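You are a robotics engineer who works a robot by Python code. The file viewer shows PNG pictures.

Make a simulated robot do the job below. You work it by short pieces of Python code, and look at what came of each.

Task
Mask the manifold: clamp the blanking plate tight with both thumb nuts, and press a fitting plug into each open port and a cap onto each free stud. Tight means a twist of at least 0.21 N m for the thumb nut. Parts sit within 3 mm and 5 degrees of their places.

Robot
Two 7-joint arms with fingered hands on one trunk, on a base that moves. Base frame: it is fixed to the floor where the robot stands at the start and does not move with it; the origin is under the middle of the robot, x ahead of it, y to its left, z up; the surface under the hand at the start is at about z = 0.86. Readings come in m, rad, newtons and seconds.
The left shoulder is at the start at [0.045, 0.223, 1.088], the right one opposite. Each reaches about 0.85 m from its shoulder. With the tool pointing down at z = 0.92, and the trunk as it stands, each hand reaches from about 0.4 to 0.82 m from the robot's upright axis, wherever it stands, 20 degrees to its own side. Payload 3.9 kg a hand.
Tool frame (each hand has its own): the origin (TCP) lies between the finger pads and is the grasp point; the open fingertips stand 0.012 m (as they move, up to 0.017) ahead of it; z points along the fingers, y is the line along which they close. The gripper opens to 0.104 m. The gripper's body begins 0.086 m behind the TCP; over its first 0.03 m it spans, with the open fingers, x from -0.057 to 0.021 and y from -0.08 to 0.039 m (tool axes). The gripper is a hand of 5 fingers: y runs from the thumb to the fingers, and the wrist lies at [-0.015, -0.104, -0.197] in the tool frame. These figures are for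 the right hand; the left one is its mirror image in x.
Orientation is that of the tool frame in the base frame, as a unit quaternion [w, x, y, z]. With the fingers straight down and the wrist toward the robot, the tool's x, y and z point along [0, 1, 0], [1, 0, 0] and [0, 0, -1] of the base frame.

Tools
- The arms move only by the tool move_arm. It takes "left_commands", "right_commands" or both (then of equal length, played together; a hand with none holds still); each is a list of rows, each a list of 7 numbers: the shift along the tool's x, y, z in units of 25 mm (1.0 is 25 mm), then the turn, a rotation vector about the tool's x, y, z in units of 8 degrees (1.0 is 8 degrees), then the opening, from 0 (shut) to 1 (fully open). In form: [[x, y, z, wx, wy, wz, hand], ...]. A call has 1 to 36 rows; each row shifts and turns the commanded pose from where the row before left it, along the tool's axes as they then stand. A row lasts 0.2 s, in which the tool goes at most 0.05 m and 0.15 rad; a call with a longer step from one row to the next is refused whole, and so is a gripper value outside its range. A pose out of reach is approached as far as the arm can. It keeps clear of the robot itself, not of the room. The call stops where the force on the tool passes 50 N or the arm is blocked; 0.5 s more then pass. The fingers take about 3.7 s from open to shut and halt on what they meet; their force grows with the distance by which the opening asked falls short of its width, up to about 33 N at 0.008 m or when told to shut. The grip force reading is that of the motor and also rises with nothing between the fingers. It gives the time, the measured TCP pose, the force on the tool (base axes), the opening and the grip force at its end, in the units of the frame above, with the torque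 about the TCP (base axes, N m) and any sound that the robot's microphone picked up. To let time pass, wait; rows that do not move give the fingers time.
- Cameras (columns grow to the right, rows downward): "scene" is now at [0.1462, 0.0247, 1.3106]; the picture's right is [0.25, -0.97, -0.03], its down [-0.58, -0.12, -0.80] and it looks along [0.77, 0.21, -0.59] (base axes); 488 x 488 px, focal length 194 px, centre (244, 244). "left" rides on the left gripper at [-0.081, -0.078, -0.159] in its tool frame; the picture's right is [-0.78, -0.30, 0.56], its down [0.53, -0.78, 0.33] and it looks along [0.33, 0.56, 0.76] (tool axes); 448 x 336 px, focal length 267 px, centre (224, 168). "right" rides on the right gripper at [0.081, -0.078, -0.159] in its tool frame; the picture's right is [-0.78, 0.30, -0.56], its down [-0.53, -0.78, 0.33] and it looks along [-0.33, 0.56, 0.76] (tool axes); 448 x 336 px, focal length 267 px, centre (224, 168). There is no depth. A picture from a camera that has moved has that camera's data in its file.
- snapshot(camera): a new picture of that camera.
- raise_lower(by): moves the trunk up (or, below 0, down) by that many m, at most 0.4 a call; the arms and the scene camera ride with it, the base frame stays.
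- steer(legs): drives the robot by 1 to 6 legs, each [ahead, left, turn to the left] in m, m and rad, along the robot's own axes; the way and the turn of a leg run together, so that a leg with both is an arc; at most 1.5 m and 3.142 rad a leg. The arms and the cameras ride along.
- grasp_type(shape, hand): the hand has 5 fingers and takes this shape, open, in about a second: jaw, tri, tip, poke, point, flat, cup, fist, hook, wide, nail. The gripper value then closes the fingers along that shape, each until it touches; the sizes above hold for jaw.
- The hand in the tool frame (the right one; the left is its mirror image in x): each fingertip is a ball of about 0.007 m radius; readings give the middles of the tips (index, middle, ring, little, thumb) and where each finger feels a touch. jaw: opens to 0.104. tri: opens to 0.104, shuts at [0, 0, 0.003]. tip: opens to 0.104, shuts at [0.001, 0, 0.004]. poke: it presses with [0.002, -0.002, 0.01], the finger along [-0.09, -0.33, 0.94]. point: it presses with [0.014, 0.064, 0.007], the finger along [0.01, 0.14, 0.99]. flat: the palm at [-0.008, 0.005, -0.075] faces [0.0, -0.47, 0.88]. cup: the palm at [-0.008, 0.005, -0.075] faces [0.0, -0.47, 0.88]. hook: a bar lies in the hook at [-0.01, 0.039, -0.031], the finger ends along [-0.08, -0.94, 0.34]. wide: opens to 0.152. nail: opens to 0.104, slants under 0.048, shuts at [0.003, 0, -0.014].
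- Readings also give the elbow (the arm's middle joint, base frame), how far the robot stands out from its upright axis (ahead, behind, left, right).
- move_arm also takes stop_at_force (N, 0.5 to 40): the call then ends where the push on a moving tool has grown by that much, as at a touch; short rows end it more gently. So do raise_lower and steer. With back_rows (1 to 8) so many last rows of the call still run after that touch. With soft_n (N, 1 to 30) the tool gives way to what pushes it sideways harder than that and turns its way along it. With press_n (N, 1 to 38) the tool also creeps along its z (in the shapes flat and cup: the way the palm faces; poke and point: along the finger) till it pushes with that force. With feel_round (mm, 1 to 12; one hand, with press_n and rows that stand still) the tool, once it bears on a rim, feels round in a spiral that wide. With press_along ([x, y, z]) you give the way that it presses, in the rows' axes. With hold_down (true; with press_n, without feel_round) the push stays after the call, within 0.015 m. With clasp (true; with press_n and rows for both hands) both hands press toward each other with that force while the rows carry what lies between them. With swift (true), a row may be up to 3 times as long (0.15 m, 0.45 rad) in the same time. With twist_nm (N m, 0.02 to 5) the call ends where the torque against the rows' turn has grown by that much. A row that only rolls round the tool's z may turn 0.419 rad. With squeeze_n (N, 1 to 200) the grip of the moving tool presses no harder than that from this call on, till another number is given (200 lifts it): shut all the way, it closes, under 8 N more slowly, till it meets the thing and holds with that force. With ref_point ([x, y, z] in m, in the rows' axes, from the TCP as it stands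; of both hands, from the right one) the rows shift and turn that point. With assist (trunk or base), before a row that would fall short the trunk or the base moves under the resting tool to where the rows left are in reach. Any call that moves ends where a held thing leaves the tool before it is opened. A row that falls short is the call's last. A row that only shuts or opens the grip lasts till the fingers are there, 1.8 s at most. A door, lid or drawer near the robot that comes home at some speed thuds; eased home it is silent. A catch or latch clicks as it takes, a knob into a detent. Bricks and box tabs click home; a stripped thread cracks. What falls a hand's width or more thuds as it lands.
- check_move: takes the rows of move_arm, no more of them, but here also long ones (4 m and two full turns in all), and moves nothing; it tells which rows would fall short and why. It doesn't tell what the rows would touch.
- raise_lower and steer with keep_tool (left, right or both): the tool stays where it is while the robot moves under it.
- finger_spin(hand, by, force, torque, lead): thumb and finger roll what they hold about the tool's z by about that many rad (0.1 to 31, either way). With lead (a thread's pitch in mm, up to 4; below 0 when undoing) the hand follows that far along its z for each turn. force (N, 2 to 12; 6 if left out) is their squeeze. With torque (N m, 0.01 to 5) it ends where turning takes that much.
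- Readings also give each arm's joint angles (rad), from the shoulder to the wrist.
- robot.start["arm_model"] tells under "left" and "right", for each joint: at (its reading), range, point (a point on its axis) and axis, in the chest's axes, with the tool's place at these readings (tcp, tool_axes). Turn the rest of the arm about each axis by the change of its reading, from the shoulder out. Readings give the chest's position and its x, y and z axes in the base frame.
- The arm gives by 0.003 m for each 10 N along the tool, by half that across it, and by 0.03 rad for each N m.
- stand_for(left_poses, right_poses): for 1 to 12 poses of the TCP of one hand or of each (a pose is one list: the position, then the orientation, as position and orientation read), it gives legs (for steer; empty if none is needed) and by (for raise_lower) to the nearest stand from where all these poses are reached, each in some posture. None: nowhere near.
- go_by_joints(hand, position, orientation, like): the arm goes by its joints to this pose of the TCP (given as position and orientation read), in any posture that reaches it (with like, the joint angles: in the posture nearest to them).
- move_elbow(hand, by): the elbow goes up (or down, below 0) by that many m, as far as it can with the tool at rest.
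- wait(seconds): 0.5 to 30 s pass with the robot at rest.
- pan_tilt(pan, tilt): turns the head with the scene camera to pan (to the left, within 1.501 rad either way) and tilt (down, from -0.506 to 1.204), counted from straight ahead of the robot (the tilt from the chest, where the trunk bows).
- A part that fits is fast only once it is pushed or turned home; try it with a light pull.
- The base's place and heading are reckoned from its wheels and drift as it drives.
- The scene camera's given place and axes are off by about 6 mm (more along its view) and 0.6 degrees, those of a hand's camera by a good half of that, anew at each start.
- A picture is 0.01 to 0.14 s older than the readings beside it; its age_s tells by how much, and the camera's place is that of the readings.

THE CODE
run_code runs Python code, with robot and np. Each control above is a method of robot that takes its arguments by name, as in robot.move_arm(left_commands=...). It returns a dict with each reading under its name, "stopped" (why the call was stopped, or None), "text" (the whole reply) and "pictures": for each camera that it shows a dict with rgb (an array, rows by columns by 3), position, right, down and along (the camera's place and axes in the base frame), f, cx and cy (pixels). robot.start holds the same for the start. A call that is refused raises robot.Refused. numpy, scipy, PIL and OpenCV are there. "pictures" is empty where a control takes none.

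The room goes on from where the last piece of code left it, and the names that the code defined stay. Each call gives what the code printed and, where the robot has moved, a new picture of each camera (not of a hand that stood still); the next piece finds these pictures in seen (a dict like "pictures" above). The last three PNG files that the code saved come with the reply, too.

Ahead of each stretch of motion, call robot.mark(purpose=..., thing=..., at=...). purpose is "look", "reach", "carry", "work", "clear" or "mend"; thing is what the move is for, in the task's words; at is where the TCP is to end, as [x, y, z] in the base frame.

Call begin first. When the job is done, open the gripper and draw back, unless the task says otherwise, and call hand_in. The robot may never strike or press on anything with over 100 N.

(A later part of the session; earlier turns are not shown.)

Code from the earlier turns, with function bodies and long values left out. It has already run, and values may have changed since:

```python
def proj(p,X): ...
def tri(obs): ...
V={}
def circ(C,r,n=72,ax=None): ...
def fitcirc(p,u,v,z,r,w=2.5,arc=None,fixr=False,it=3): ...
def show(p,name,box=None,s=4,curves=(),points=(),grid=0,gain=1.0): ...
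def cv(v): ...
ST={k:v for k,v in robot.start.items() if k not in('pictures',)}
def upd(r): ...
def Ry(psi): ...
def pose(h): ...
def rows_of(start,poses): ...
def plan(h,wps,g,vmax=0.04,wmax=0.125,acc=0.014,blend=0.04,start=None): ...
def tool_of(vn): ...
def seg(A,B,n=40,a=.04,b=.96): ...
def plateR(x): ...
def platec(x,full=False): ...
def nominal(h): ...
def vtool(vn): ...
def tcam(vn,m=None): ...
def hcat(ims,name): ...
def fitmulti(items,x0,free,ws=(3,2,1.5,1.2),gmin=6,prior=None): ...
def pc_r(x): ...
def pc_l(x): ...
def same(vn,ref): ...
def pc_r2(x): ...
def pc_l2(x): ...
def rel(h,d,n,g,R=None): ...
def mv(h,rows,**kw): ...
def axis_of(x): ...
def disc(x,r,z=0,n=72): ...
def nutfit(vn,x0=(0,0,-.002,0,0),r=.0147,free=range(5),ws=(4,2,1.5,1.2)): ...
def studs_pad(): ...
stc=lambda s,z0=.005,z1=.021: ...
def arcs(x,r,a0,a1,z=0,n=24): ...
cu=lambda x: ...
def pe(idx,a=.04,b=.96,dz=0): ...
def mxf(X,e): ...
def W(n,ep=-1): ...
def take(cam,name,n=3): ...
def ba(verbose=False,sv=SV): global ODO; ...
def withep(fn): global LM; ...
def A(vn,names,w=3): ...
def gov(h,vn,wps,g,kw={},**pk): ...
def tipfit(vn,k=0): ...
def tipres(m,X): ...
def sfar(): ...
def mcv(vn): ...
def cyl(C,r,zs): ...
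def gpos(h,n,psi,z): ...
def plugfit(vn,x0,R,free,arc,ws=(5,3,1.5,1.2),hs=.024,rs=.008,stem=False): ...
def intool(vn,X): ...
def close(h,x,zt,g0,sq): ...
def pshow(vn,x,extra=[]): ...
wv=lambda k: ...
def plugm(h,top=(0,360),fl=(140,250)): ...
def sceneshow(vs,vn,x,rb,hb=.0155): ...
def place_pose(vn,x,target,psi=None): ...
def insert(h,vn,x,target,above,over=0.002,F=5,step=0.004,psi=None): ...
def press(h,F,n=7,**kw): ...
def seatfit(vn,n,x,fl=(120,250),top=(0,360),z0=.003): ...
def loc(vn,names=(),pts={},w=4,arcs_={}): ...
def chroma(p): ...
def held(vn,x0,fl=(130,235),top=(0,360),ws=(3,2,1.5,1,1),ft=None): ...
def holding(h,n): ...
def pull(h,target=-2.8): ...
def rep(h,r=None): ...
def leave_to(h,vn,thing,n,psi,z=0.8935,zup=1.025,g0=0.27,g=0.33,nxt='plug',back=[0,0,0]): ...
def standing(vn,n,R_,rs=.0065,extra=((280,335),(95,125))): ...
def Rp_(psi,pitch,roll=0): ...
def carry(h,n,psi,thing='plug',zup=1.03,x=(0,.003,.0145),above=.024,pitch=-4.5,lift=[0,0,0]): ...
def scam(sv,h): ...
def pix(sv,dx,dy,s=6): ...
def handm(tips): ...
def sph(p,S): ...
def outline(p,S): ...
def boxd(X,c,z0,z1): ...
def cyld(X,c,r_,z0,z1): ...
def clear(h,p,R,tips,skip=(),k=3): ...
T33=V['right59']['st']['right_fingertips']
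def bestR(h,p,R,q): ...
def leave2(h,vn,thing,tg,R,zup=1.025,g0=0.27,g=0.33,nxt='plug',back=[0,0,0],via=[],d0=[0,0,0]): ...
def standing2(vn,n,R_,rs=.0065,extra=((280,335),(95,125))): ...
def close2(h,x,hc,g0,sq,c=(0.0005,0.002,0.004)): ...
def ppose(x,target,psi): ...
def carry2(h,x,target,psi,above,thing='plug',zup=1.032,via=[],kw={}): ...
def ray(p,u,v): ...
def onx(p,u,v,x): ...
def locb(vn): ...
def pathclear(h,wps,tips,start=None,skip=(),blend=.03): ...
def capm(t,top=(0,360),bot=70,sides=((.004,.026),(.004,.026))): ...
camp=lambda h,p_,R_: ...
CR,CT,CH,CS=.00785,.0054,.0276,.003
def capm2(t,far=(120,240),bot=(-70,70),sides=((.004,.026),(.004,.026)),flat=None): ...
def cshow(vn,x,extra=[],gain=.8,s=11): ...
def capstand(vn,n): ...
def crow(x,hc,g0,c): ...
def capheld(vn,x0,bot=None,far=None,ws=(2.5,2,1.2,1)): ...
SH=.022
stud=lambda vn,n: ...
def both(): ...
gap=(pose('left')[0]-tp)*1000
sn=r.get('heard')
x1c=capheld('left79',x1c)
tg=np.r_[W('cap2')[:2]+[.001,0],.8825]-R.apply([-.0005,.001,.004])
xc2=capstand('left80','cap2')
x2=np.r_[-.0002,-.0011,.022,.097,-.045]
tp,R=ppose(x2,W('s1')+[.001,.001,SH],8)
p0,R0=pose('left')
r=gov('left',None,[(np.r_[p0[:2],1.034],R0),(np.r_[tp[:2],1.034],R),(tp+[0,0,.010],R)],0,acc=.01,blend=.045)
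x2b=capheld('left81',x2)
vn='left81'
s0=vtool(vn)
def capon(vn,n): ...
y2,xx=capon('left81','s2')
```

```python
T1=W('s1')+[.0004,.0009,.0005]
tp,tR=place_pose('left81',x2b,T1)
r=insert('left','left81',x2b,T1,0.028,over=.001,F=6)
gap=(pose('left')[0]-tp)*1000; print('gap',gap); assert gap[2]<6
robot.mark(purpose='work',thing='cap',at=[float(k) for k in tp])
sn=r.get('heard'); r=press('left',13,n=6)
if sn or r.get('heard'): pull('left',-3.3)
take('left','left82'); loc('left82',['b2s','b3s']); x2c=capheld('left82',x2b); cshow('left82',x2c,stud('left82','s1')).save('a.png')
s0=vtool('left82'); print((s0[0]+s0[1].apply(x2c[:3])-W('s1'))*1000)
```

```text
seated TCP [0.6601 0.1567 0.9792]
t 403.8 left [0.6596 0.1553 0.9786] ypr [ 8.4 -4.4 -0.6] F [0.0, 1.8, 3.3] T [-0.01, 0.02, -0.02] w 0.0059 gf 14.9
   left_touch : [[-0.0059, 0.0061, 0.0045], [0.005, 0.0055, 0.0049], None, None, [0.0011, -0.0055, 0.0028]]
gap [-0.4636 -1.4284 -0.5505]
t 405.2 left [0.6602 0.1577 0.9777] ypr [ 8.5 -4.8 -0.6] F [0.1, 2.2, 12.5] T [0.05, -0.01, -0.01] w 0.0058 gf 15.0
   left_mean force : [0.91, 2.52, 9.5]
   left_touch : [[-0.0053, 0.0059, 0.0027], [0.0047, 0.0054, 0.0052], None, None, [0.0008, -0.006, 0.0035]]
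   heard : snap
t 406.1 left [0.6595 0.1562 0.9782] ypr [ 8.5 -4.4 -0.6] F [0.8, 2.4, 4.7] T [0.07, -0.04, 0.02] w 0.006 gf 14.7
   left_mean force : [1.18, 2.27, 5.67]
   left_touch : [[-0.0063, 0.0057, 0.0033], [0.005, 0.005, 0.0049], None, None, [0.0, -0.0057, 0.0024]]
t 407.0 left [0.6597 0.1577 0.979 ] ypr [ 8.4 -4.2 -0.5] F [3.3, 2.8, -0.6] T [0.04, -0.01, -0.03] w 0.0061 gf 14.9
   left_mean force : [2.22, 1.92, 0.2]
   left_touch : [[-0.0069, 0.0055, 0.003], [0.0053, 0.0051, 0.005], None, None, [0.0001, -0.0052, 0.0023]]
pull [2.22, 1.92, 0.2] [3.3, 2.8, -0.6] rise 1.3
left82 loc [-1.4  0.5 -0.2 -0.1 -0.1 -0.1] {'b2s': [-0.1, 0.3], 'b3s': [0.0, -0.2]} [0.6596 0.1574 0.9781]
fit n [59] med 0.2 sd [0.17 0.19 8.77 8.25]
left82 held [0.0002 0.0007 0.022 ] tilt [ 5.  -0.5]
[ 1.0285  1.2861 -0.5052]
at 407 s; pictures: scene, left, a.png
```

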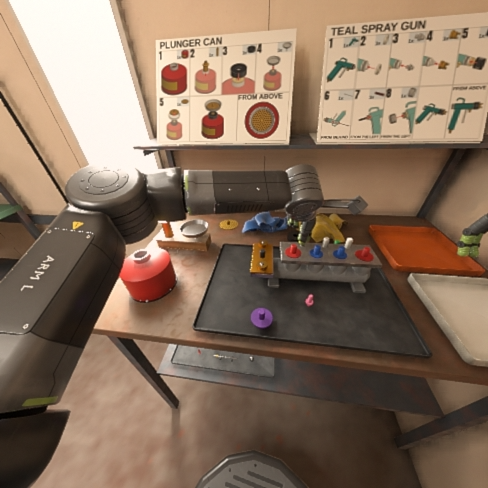

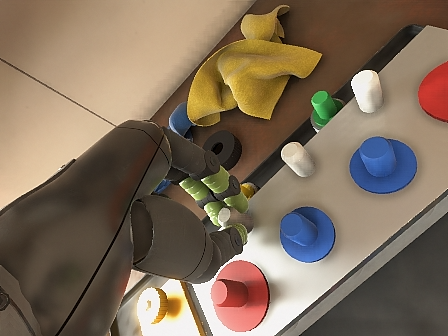

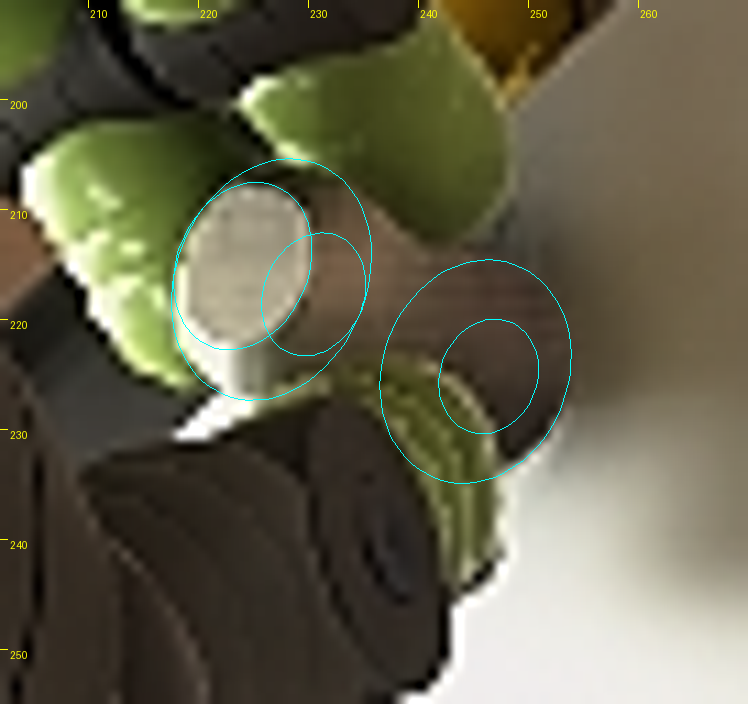

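```python
r=mv('left',rel('left',[0,0,.0013],2,0)+[[0,0,0,0,0,0,0]]*2)
take('left','left83'); loc('left83',['b2s','b3s']); x2c=capheld('left83',x2c); s0=vtool('left83'); print((s0[0]+s0[1].apply(x2c[:3])-W('s1'))*1000)
```

```text
t 407.9 left [0.6595 0.1577 0.9795] ypr [ 8.4 -4.  -0.5] F [4.2, 1.0, -1.5] T [0.01, -0.02, 0.01] w 0.0047 gf 15.1
   left_mean force : [3.0, 1.85, -1.59]
   left_touch : [[-0.0072, 0.006, 0.0028], [0.005, 0.0051, 0.0038], None, None, [0.0002, -0.0044, 0.003]]
left83 loc [-1.5  0.5 -0.2 -0.1 -0.1 -0.1] {'b2s': [-0.1, 0.3], 'b3s': [0.0, -0.2]} [0.6595 0.1574 0.9785]
fit n [60] med 0.2 sd [0.12 0.19 9.68 6.74]
left83 held [0.0001 0.0005 0.022 ] tilt [ 4.9 -0.2]
[ 0.6751  1.2624 -0.0789]
at 408 s; pictures: scene
```

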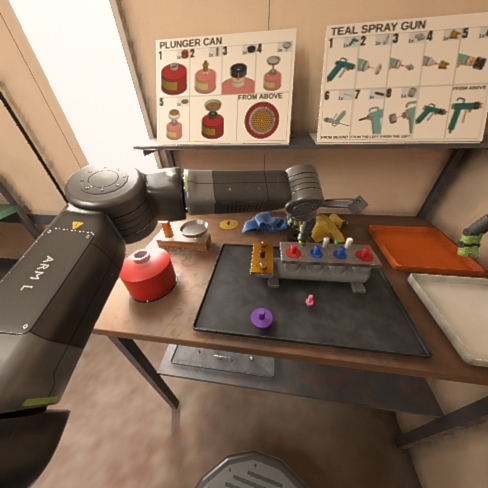

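```python
restL=np.array([0.54,0.36,1.09]); robot.mark(purpose='clear',thing='cap',at=[float(k) for k in restL])
r=mv('left',[[0,0,0,0,0,0,.22]]); assert not any(k is not None for k in (r.get('left_touch') or []))
p0,R0=pose('left'); PL=plan('left',[(np.r_[p0[:2],1.045],R0),(restL,Ry(0))],1.0,acc=.008,vmax=.03,blend=.03); PL=[(a,b,.25 if i<2 else .8) for i,(a,b,g) in enumerate(PL)]
rows=rows_of(pose('left'),PL); t_=robot.check_move(left_commands=rows)['text']; assert 'every row is in reach' in t_,t_
r=upd(robot.move_arm(left_commands=rows)); rep('left',r)
take('left','left84'); take('right','right84'); take('scene','scene84',6)
show(cv('scene84'),'a.png',(180,200,440,370),5); show(cv('left84'),'b.png',None,3); show(V['scene0'],'c.png',None,2)
```

```text
t 410.3 left [0.6594 0.1572 0.9792] ypr [ 8.4 -4.  -0.5] F [-0.3, -0.1, -0.8] T [0.01, 0.01, 0.0] w 0.0227 gf 0.0
   left_mean force : [0.55, 0.55, 0.28]
t 414.0 left [0.5399 0.3598 1.0904] ypr [-0.3 -0.2  0.2] F [-0.2, 0.3, -0.9] T [-0.01, 0.0, 0.0] w 0.0843 gf 0.0
at 414 s; pictures: scene, left, a.png, b.png, c.png
```

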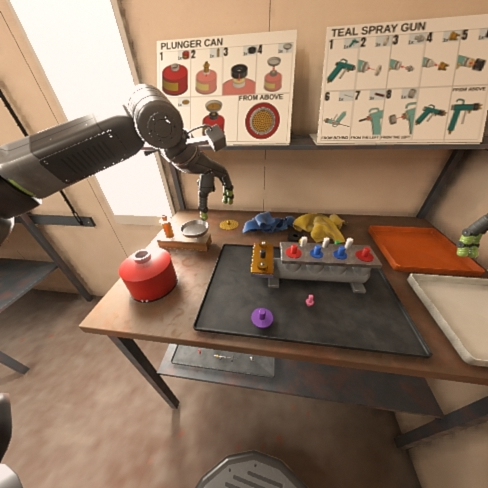

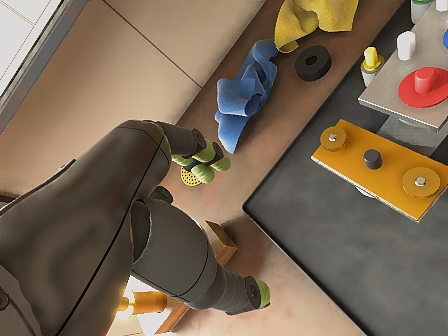

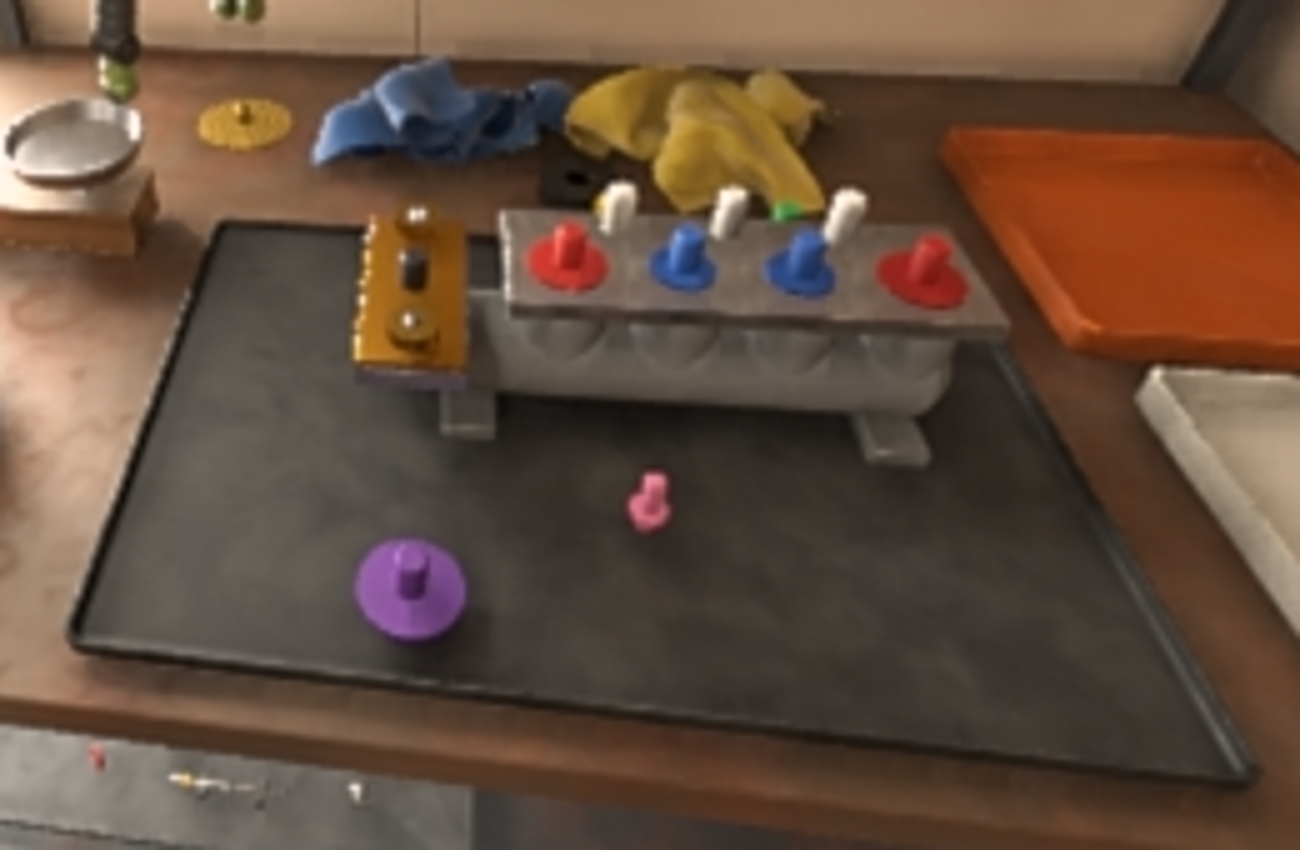

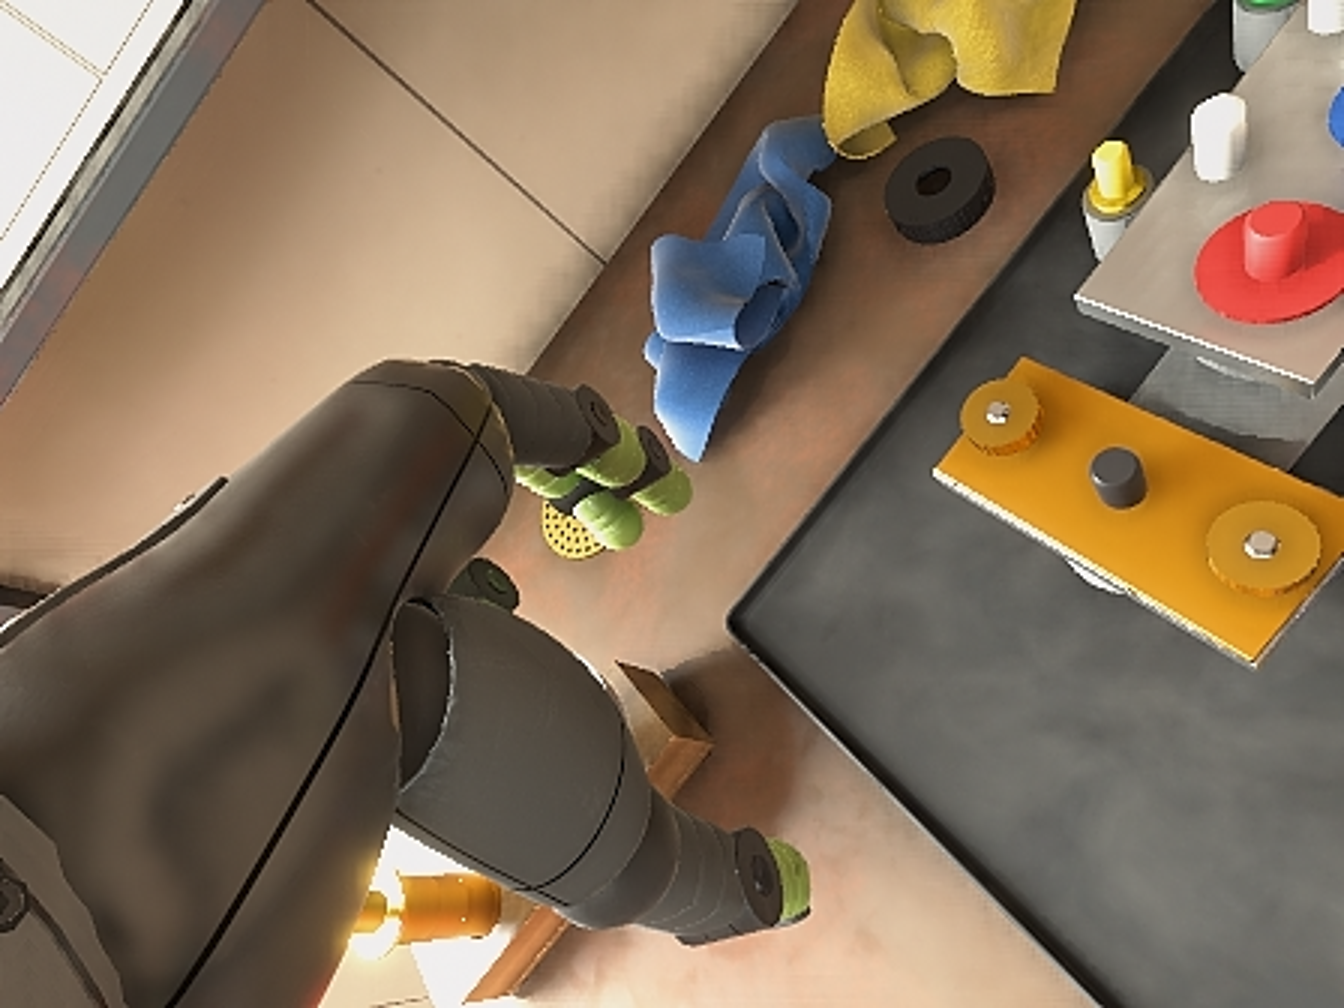

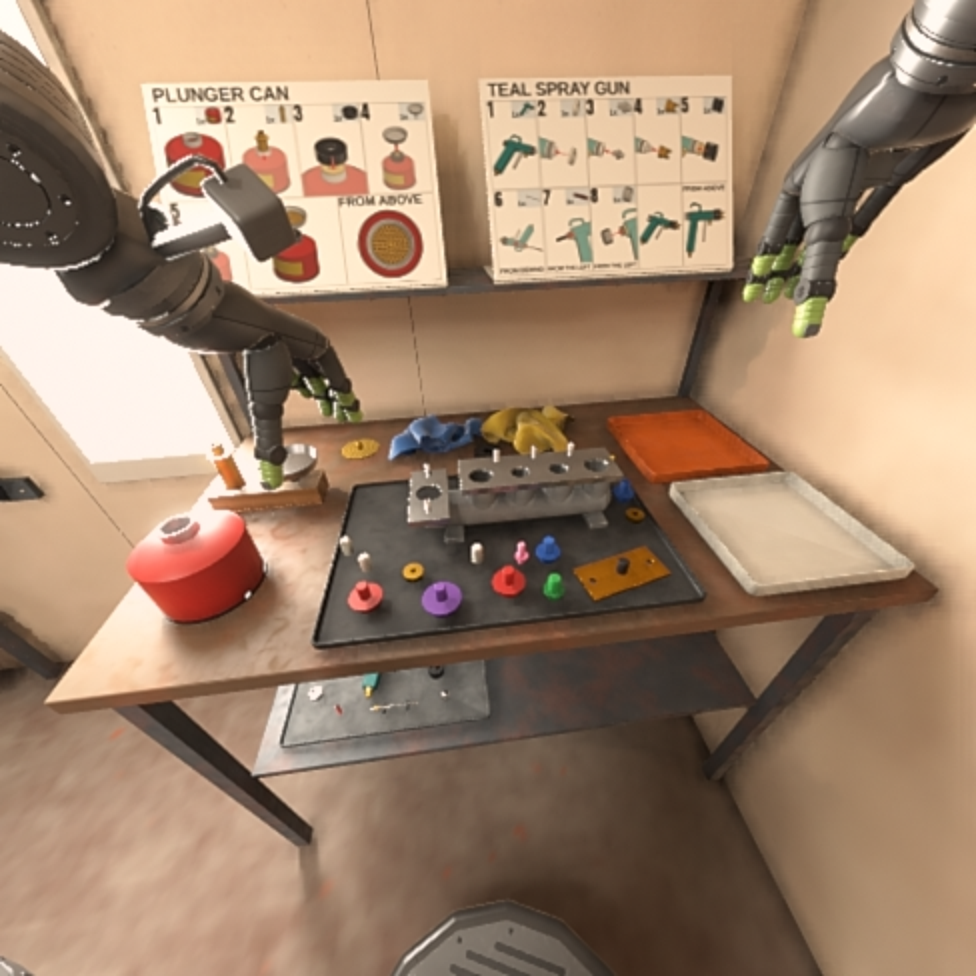

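```python
loc('left84',['r1s'],pts={'tc1':(1075/3,296/3,.7)})
def toptri(n,dz,r_,vs):
    obs=[]
    for vn in vs:
        p=cv(vn); X=W(n)+[.0004,.0004,dz]; f=fitcirc(p,*proj(p,X),X[2],r_,w=2.5,fixr=True); obs.append((p,*f['uv']))
    X,e=tri(obs); print(n,'top minus base mm',np.round((X-W(n))*1000,1),'max px',np.abs(e).max())
toptri('boss1',.0272,.0055,['right74','right75','left81','left84'])
toptri('boss2',.0272,.0065,['right74','right75','left77','left81','left82'])
toptri('port1',.0272,.0065,['right57','right58','left81','left82','left84'])
toptri('port2',.0272,.0065,['right61','right75','left81','left83'])
toptri('port3',.0272,.0065,['right61','right75','left81','left83'])
toptri('s1',.028,CT,['left83','left84'])
toptri('s2',.028,CT,['left79','left81','left83'])
loc('right84',['r4s','b3s']); toptri('s3',.028,CT,['right76','left77','left83','right84']); toptri('port4',.0272,.0065,['right74','left79','right84'])
p=cv('left84'); q=cv('right84')
hcat([show(p,None,(300,0,448,230),4,[proj(p,circ(W('s1')+[0,0,z],r_)) for z,r_ in ((0,CR),(CH,CT))]),show(q,None,(0,0,200,230),4)],'a.png')
print(ST['left_gripper_width'],ST['right_gripper_width'],pose('right')[0],pose('left')[0])
```

```text
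left84 loc [ 0.3  0.3  0.  -0.1  0.1 -0. ] {'r1s': [-0.1, -0.1], 'tc1': [0.6, 0.6]} [0.5396 0.3595 1.091 ]
boss1 top minus base mm [ 0.6  0.4 27.8] max px 0.57
boss2 top minus base mm [-1.6  0.2 30.1] max px 0.49
port1 top minus base mm [ 0.4 -0.1 26.7] max px 0.31
port2 top minus base mm [ 0.1 -0.1 28.1] max px 0.33
port3 top minus base mm [-0.5  0.1 29. ] max px 0.36
s1 top minus base mm [-0.1  0.3 29.8] max px 0.29
s2 top minus base mm [-0.7  0.3 31. ] max px 0.3
right84 loc [-0.5 -2.7 -0.8  0.5 -0.4  0.3] {'r4s': [0.4, 0.2], 'b3s': [-0.4, -0.2]} [ 0.6166 -0.1585  1.061 ]
s3 top minus base mm [ 0.   0.9 30.1] max px 0.57
port4 top minus base mm [-0.4  0.3 28.4] max px 0.38
0.0843 0.0456 [ 0.6169 -0.1613  1.0596] [0.5399 0.3598 1.0904]
at 414 s; pictures: a.png
```

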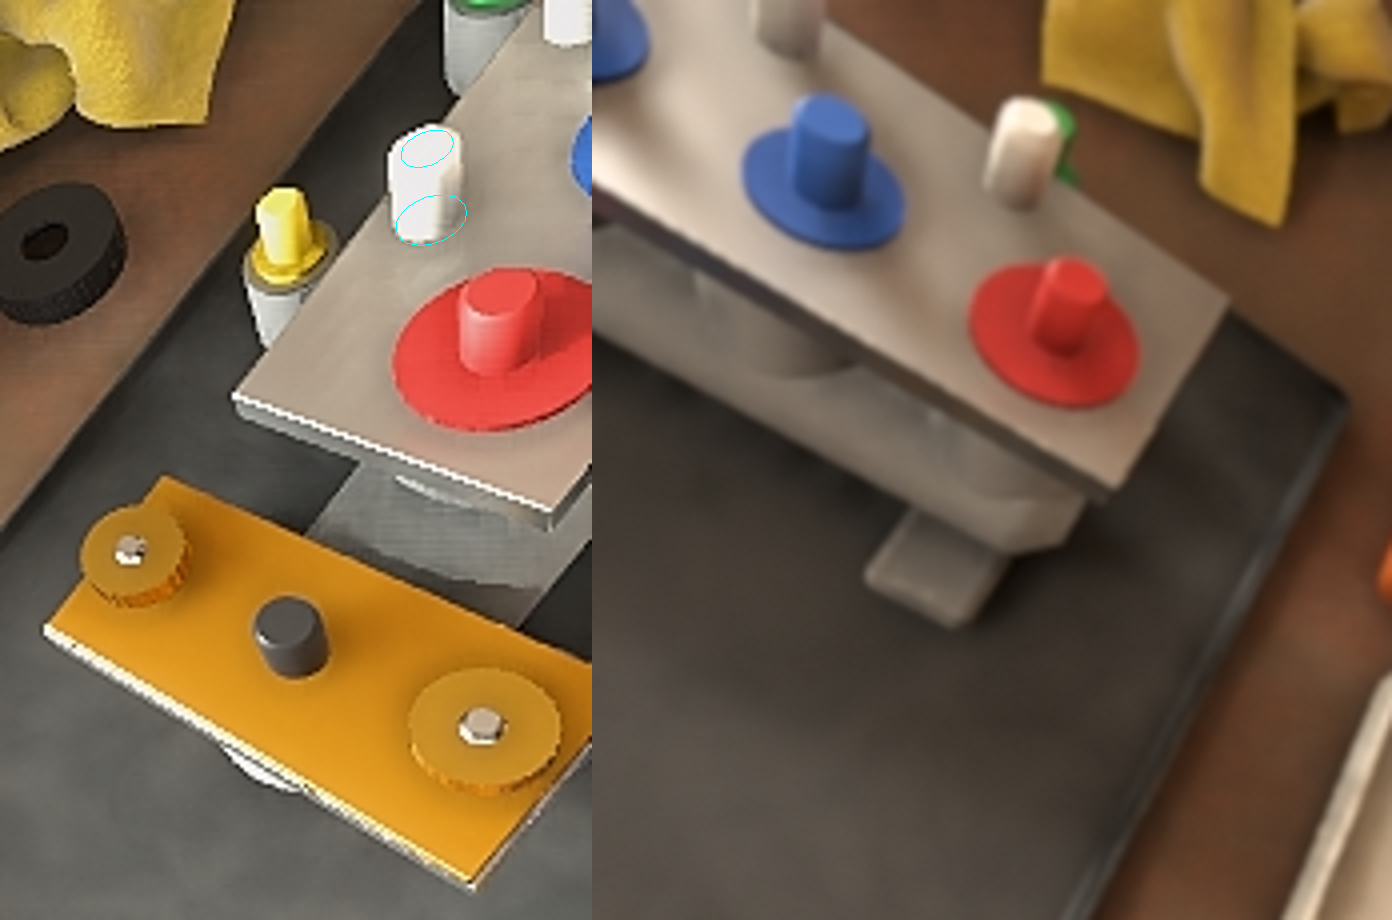

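Request:
hand_in()

```text
Handed in.
```

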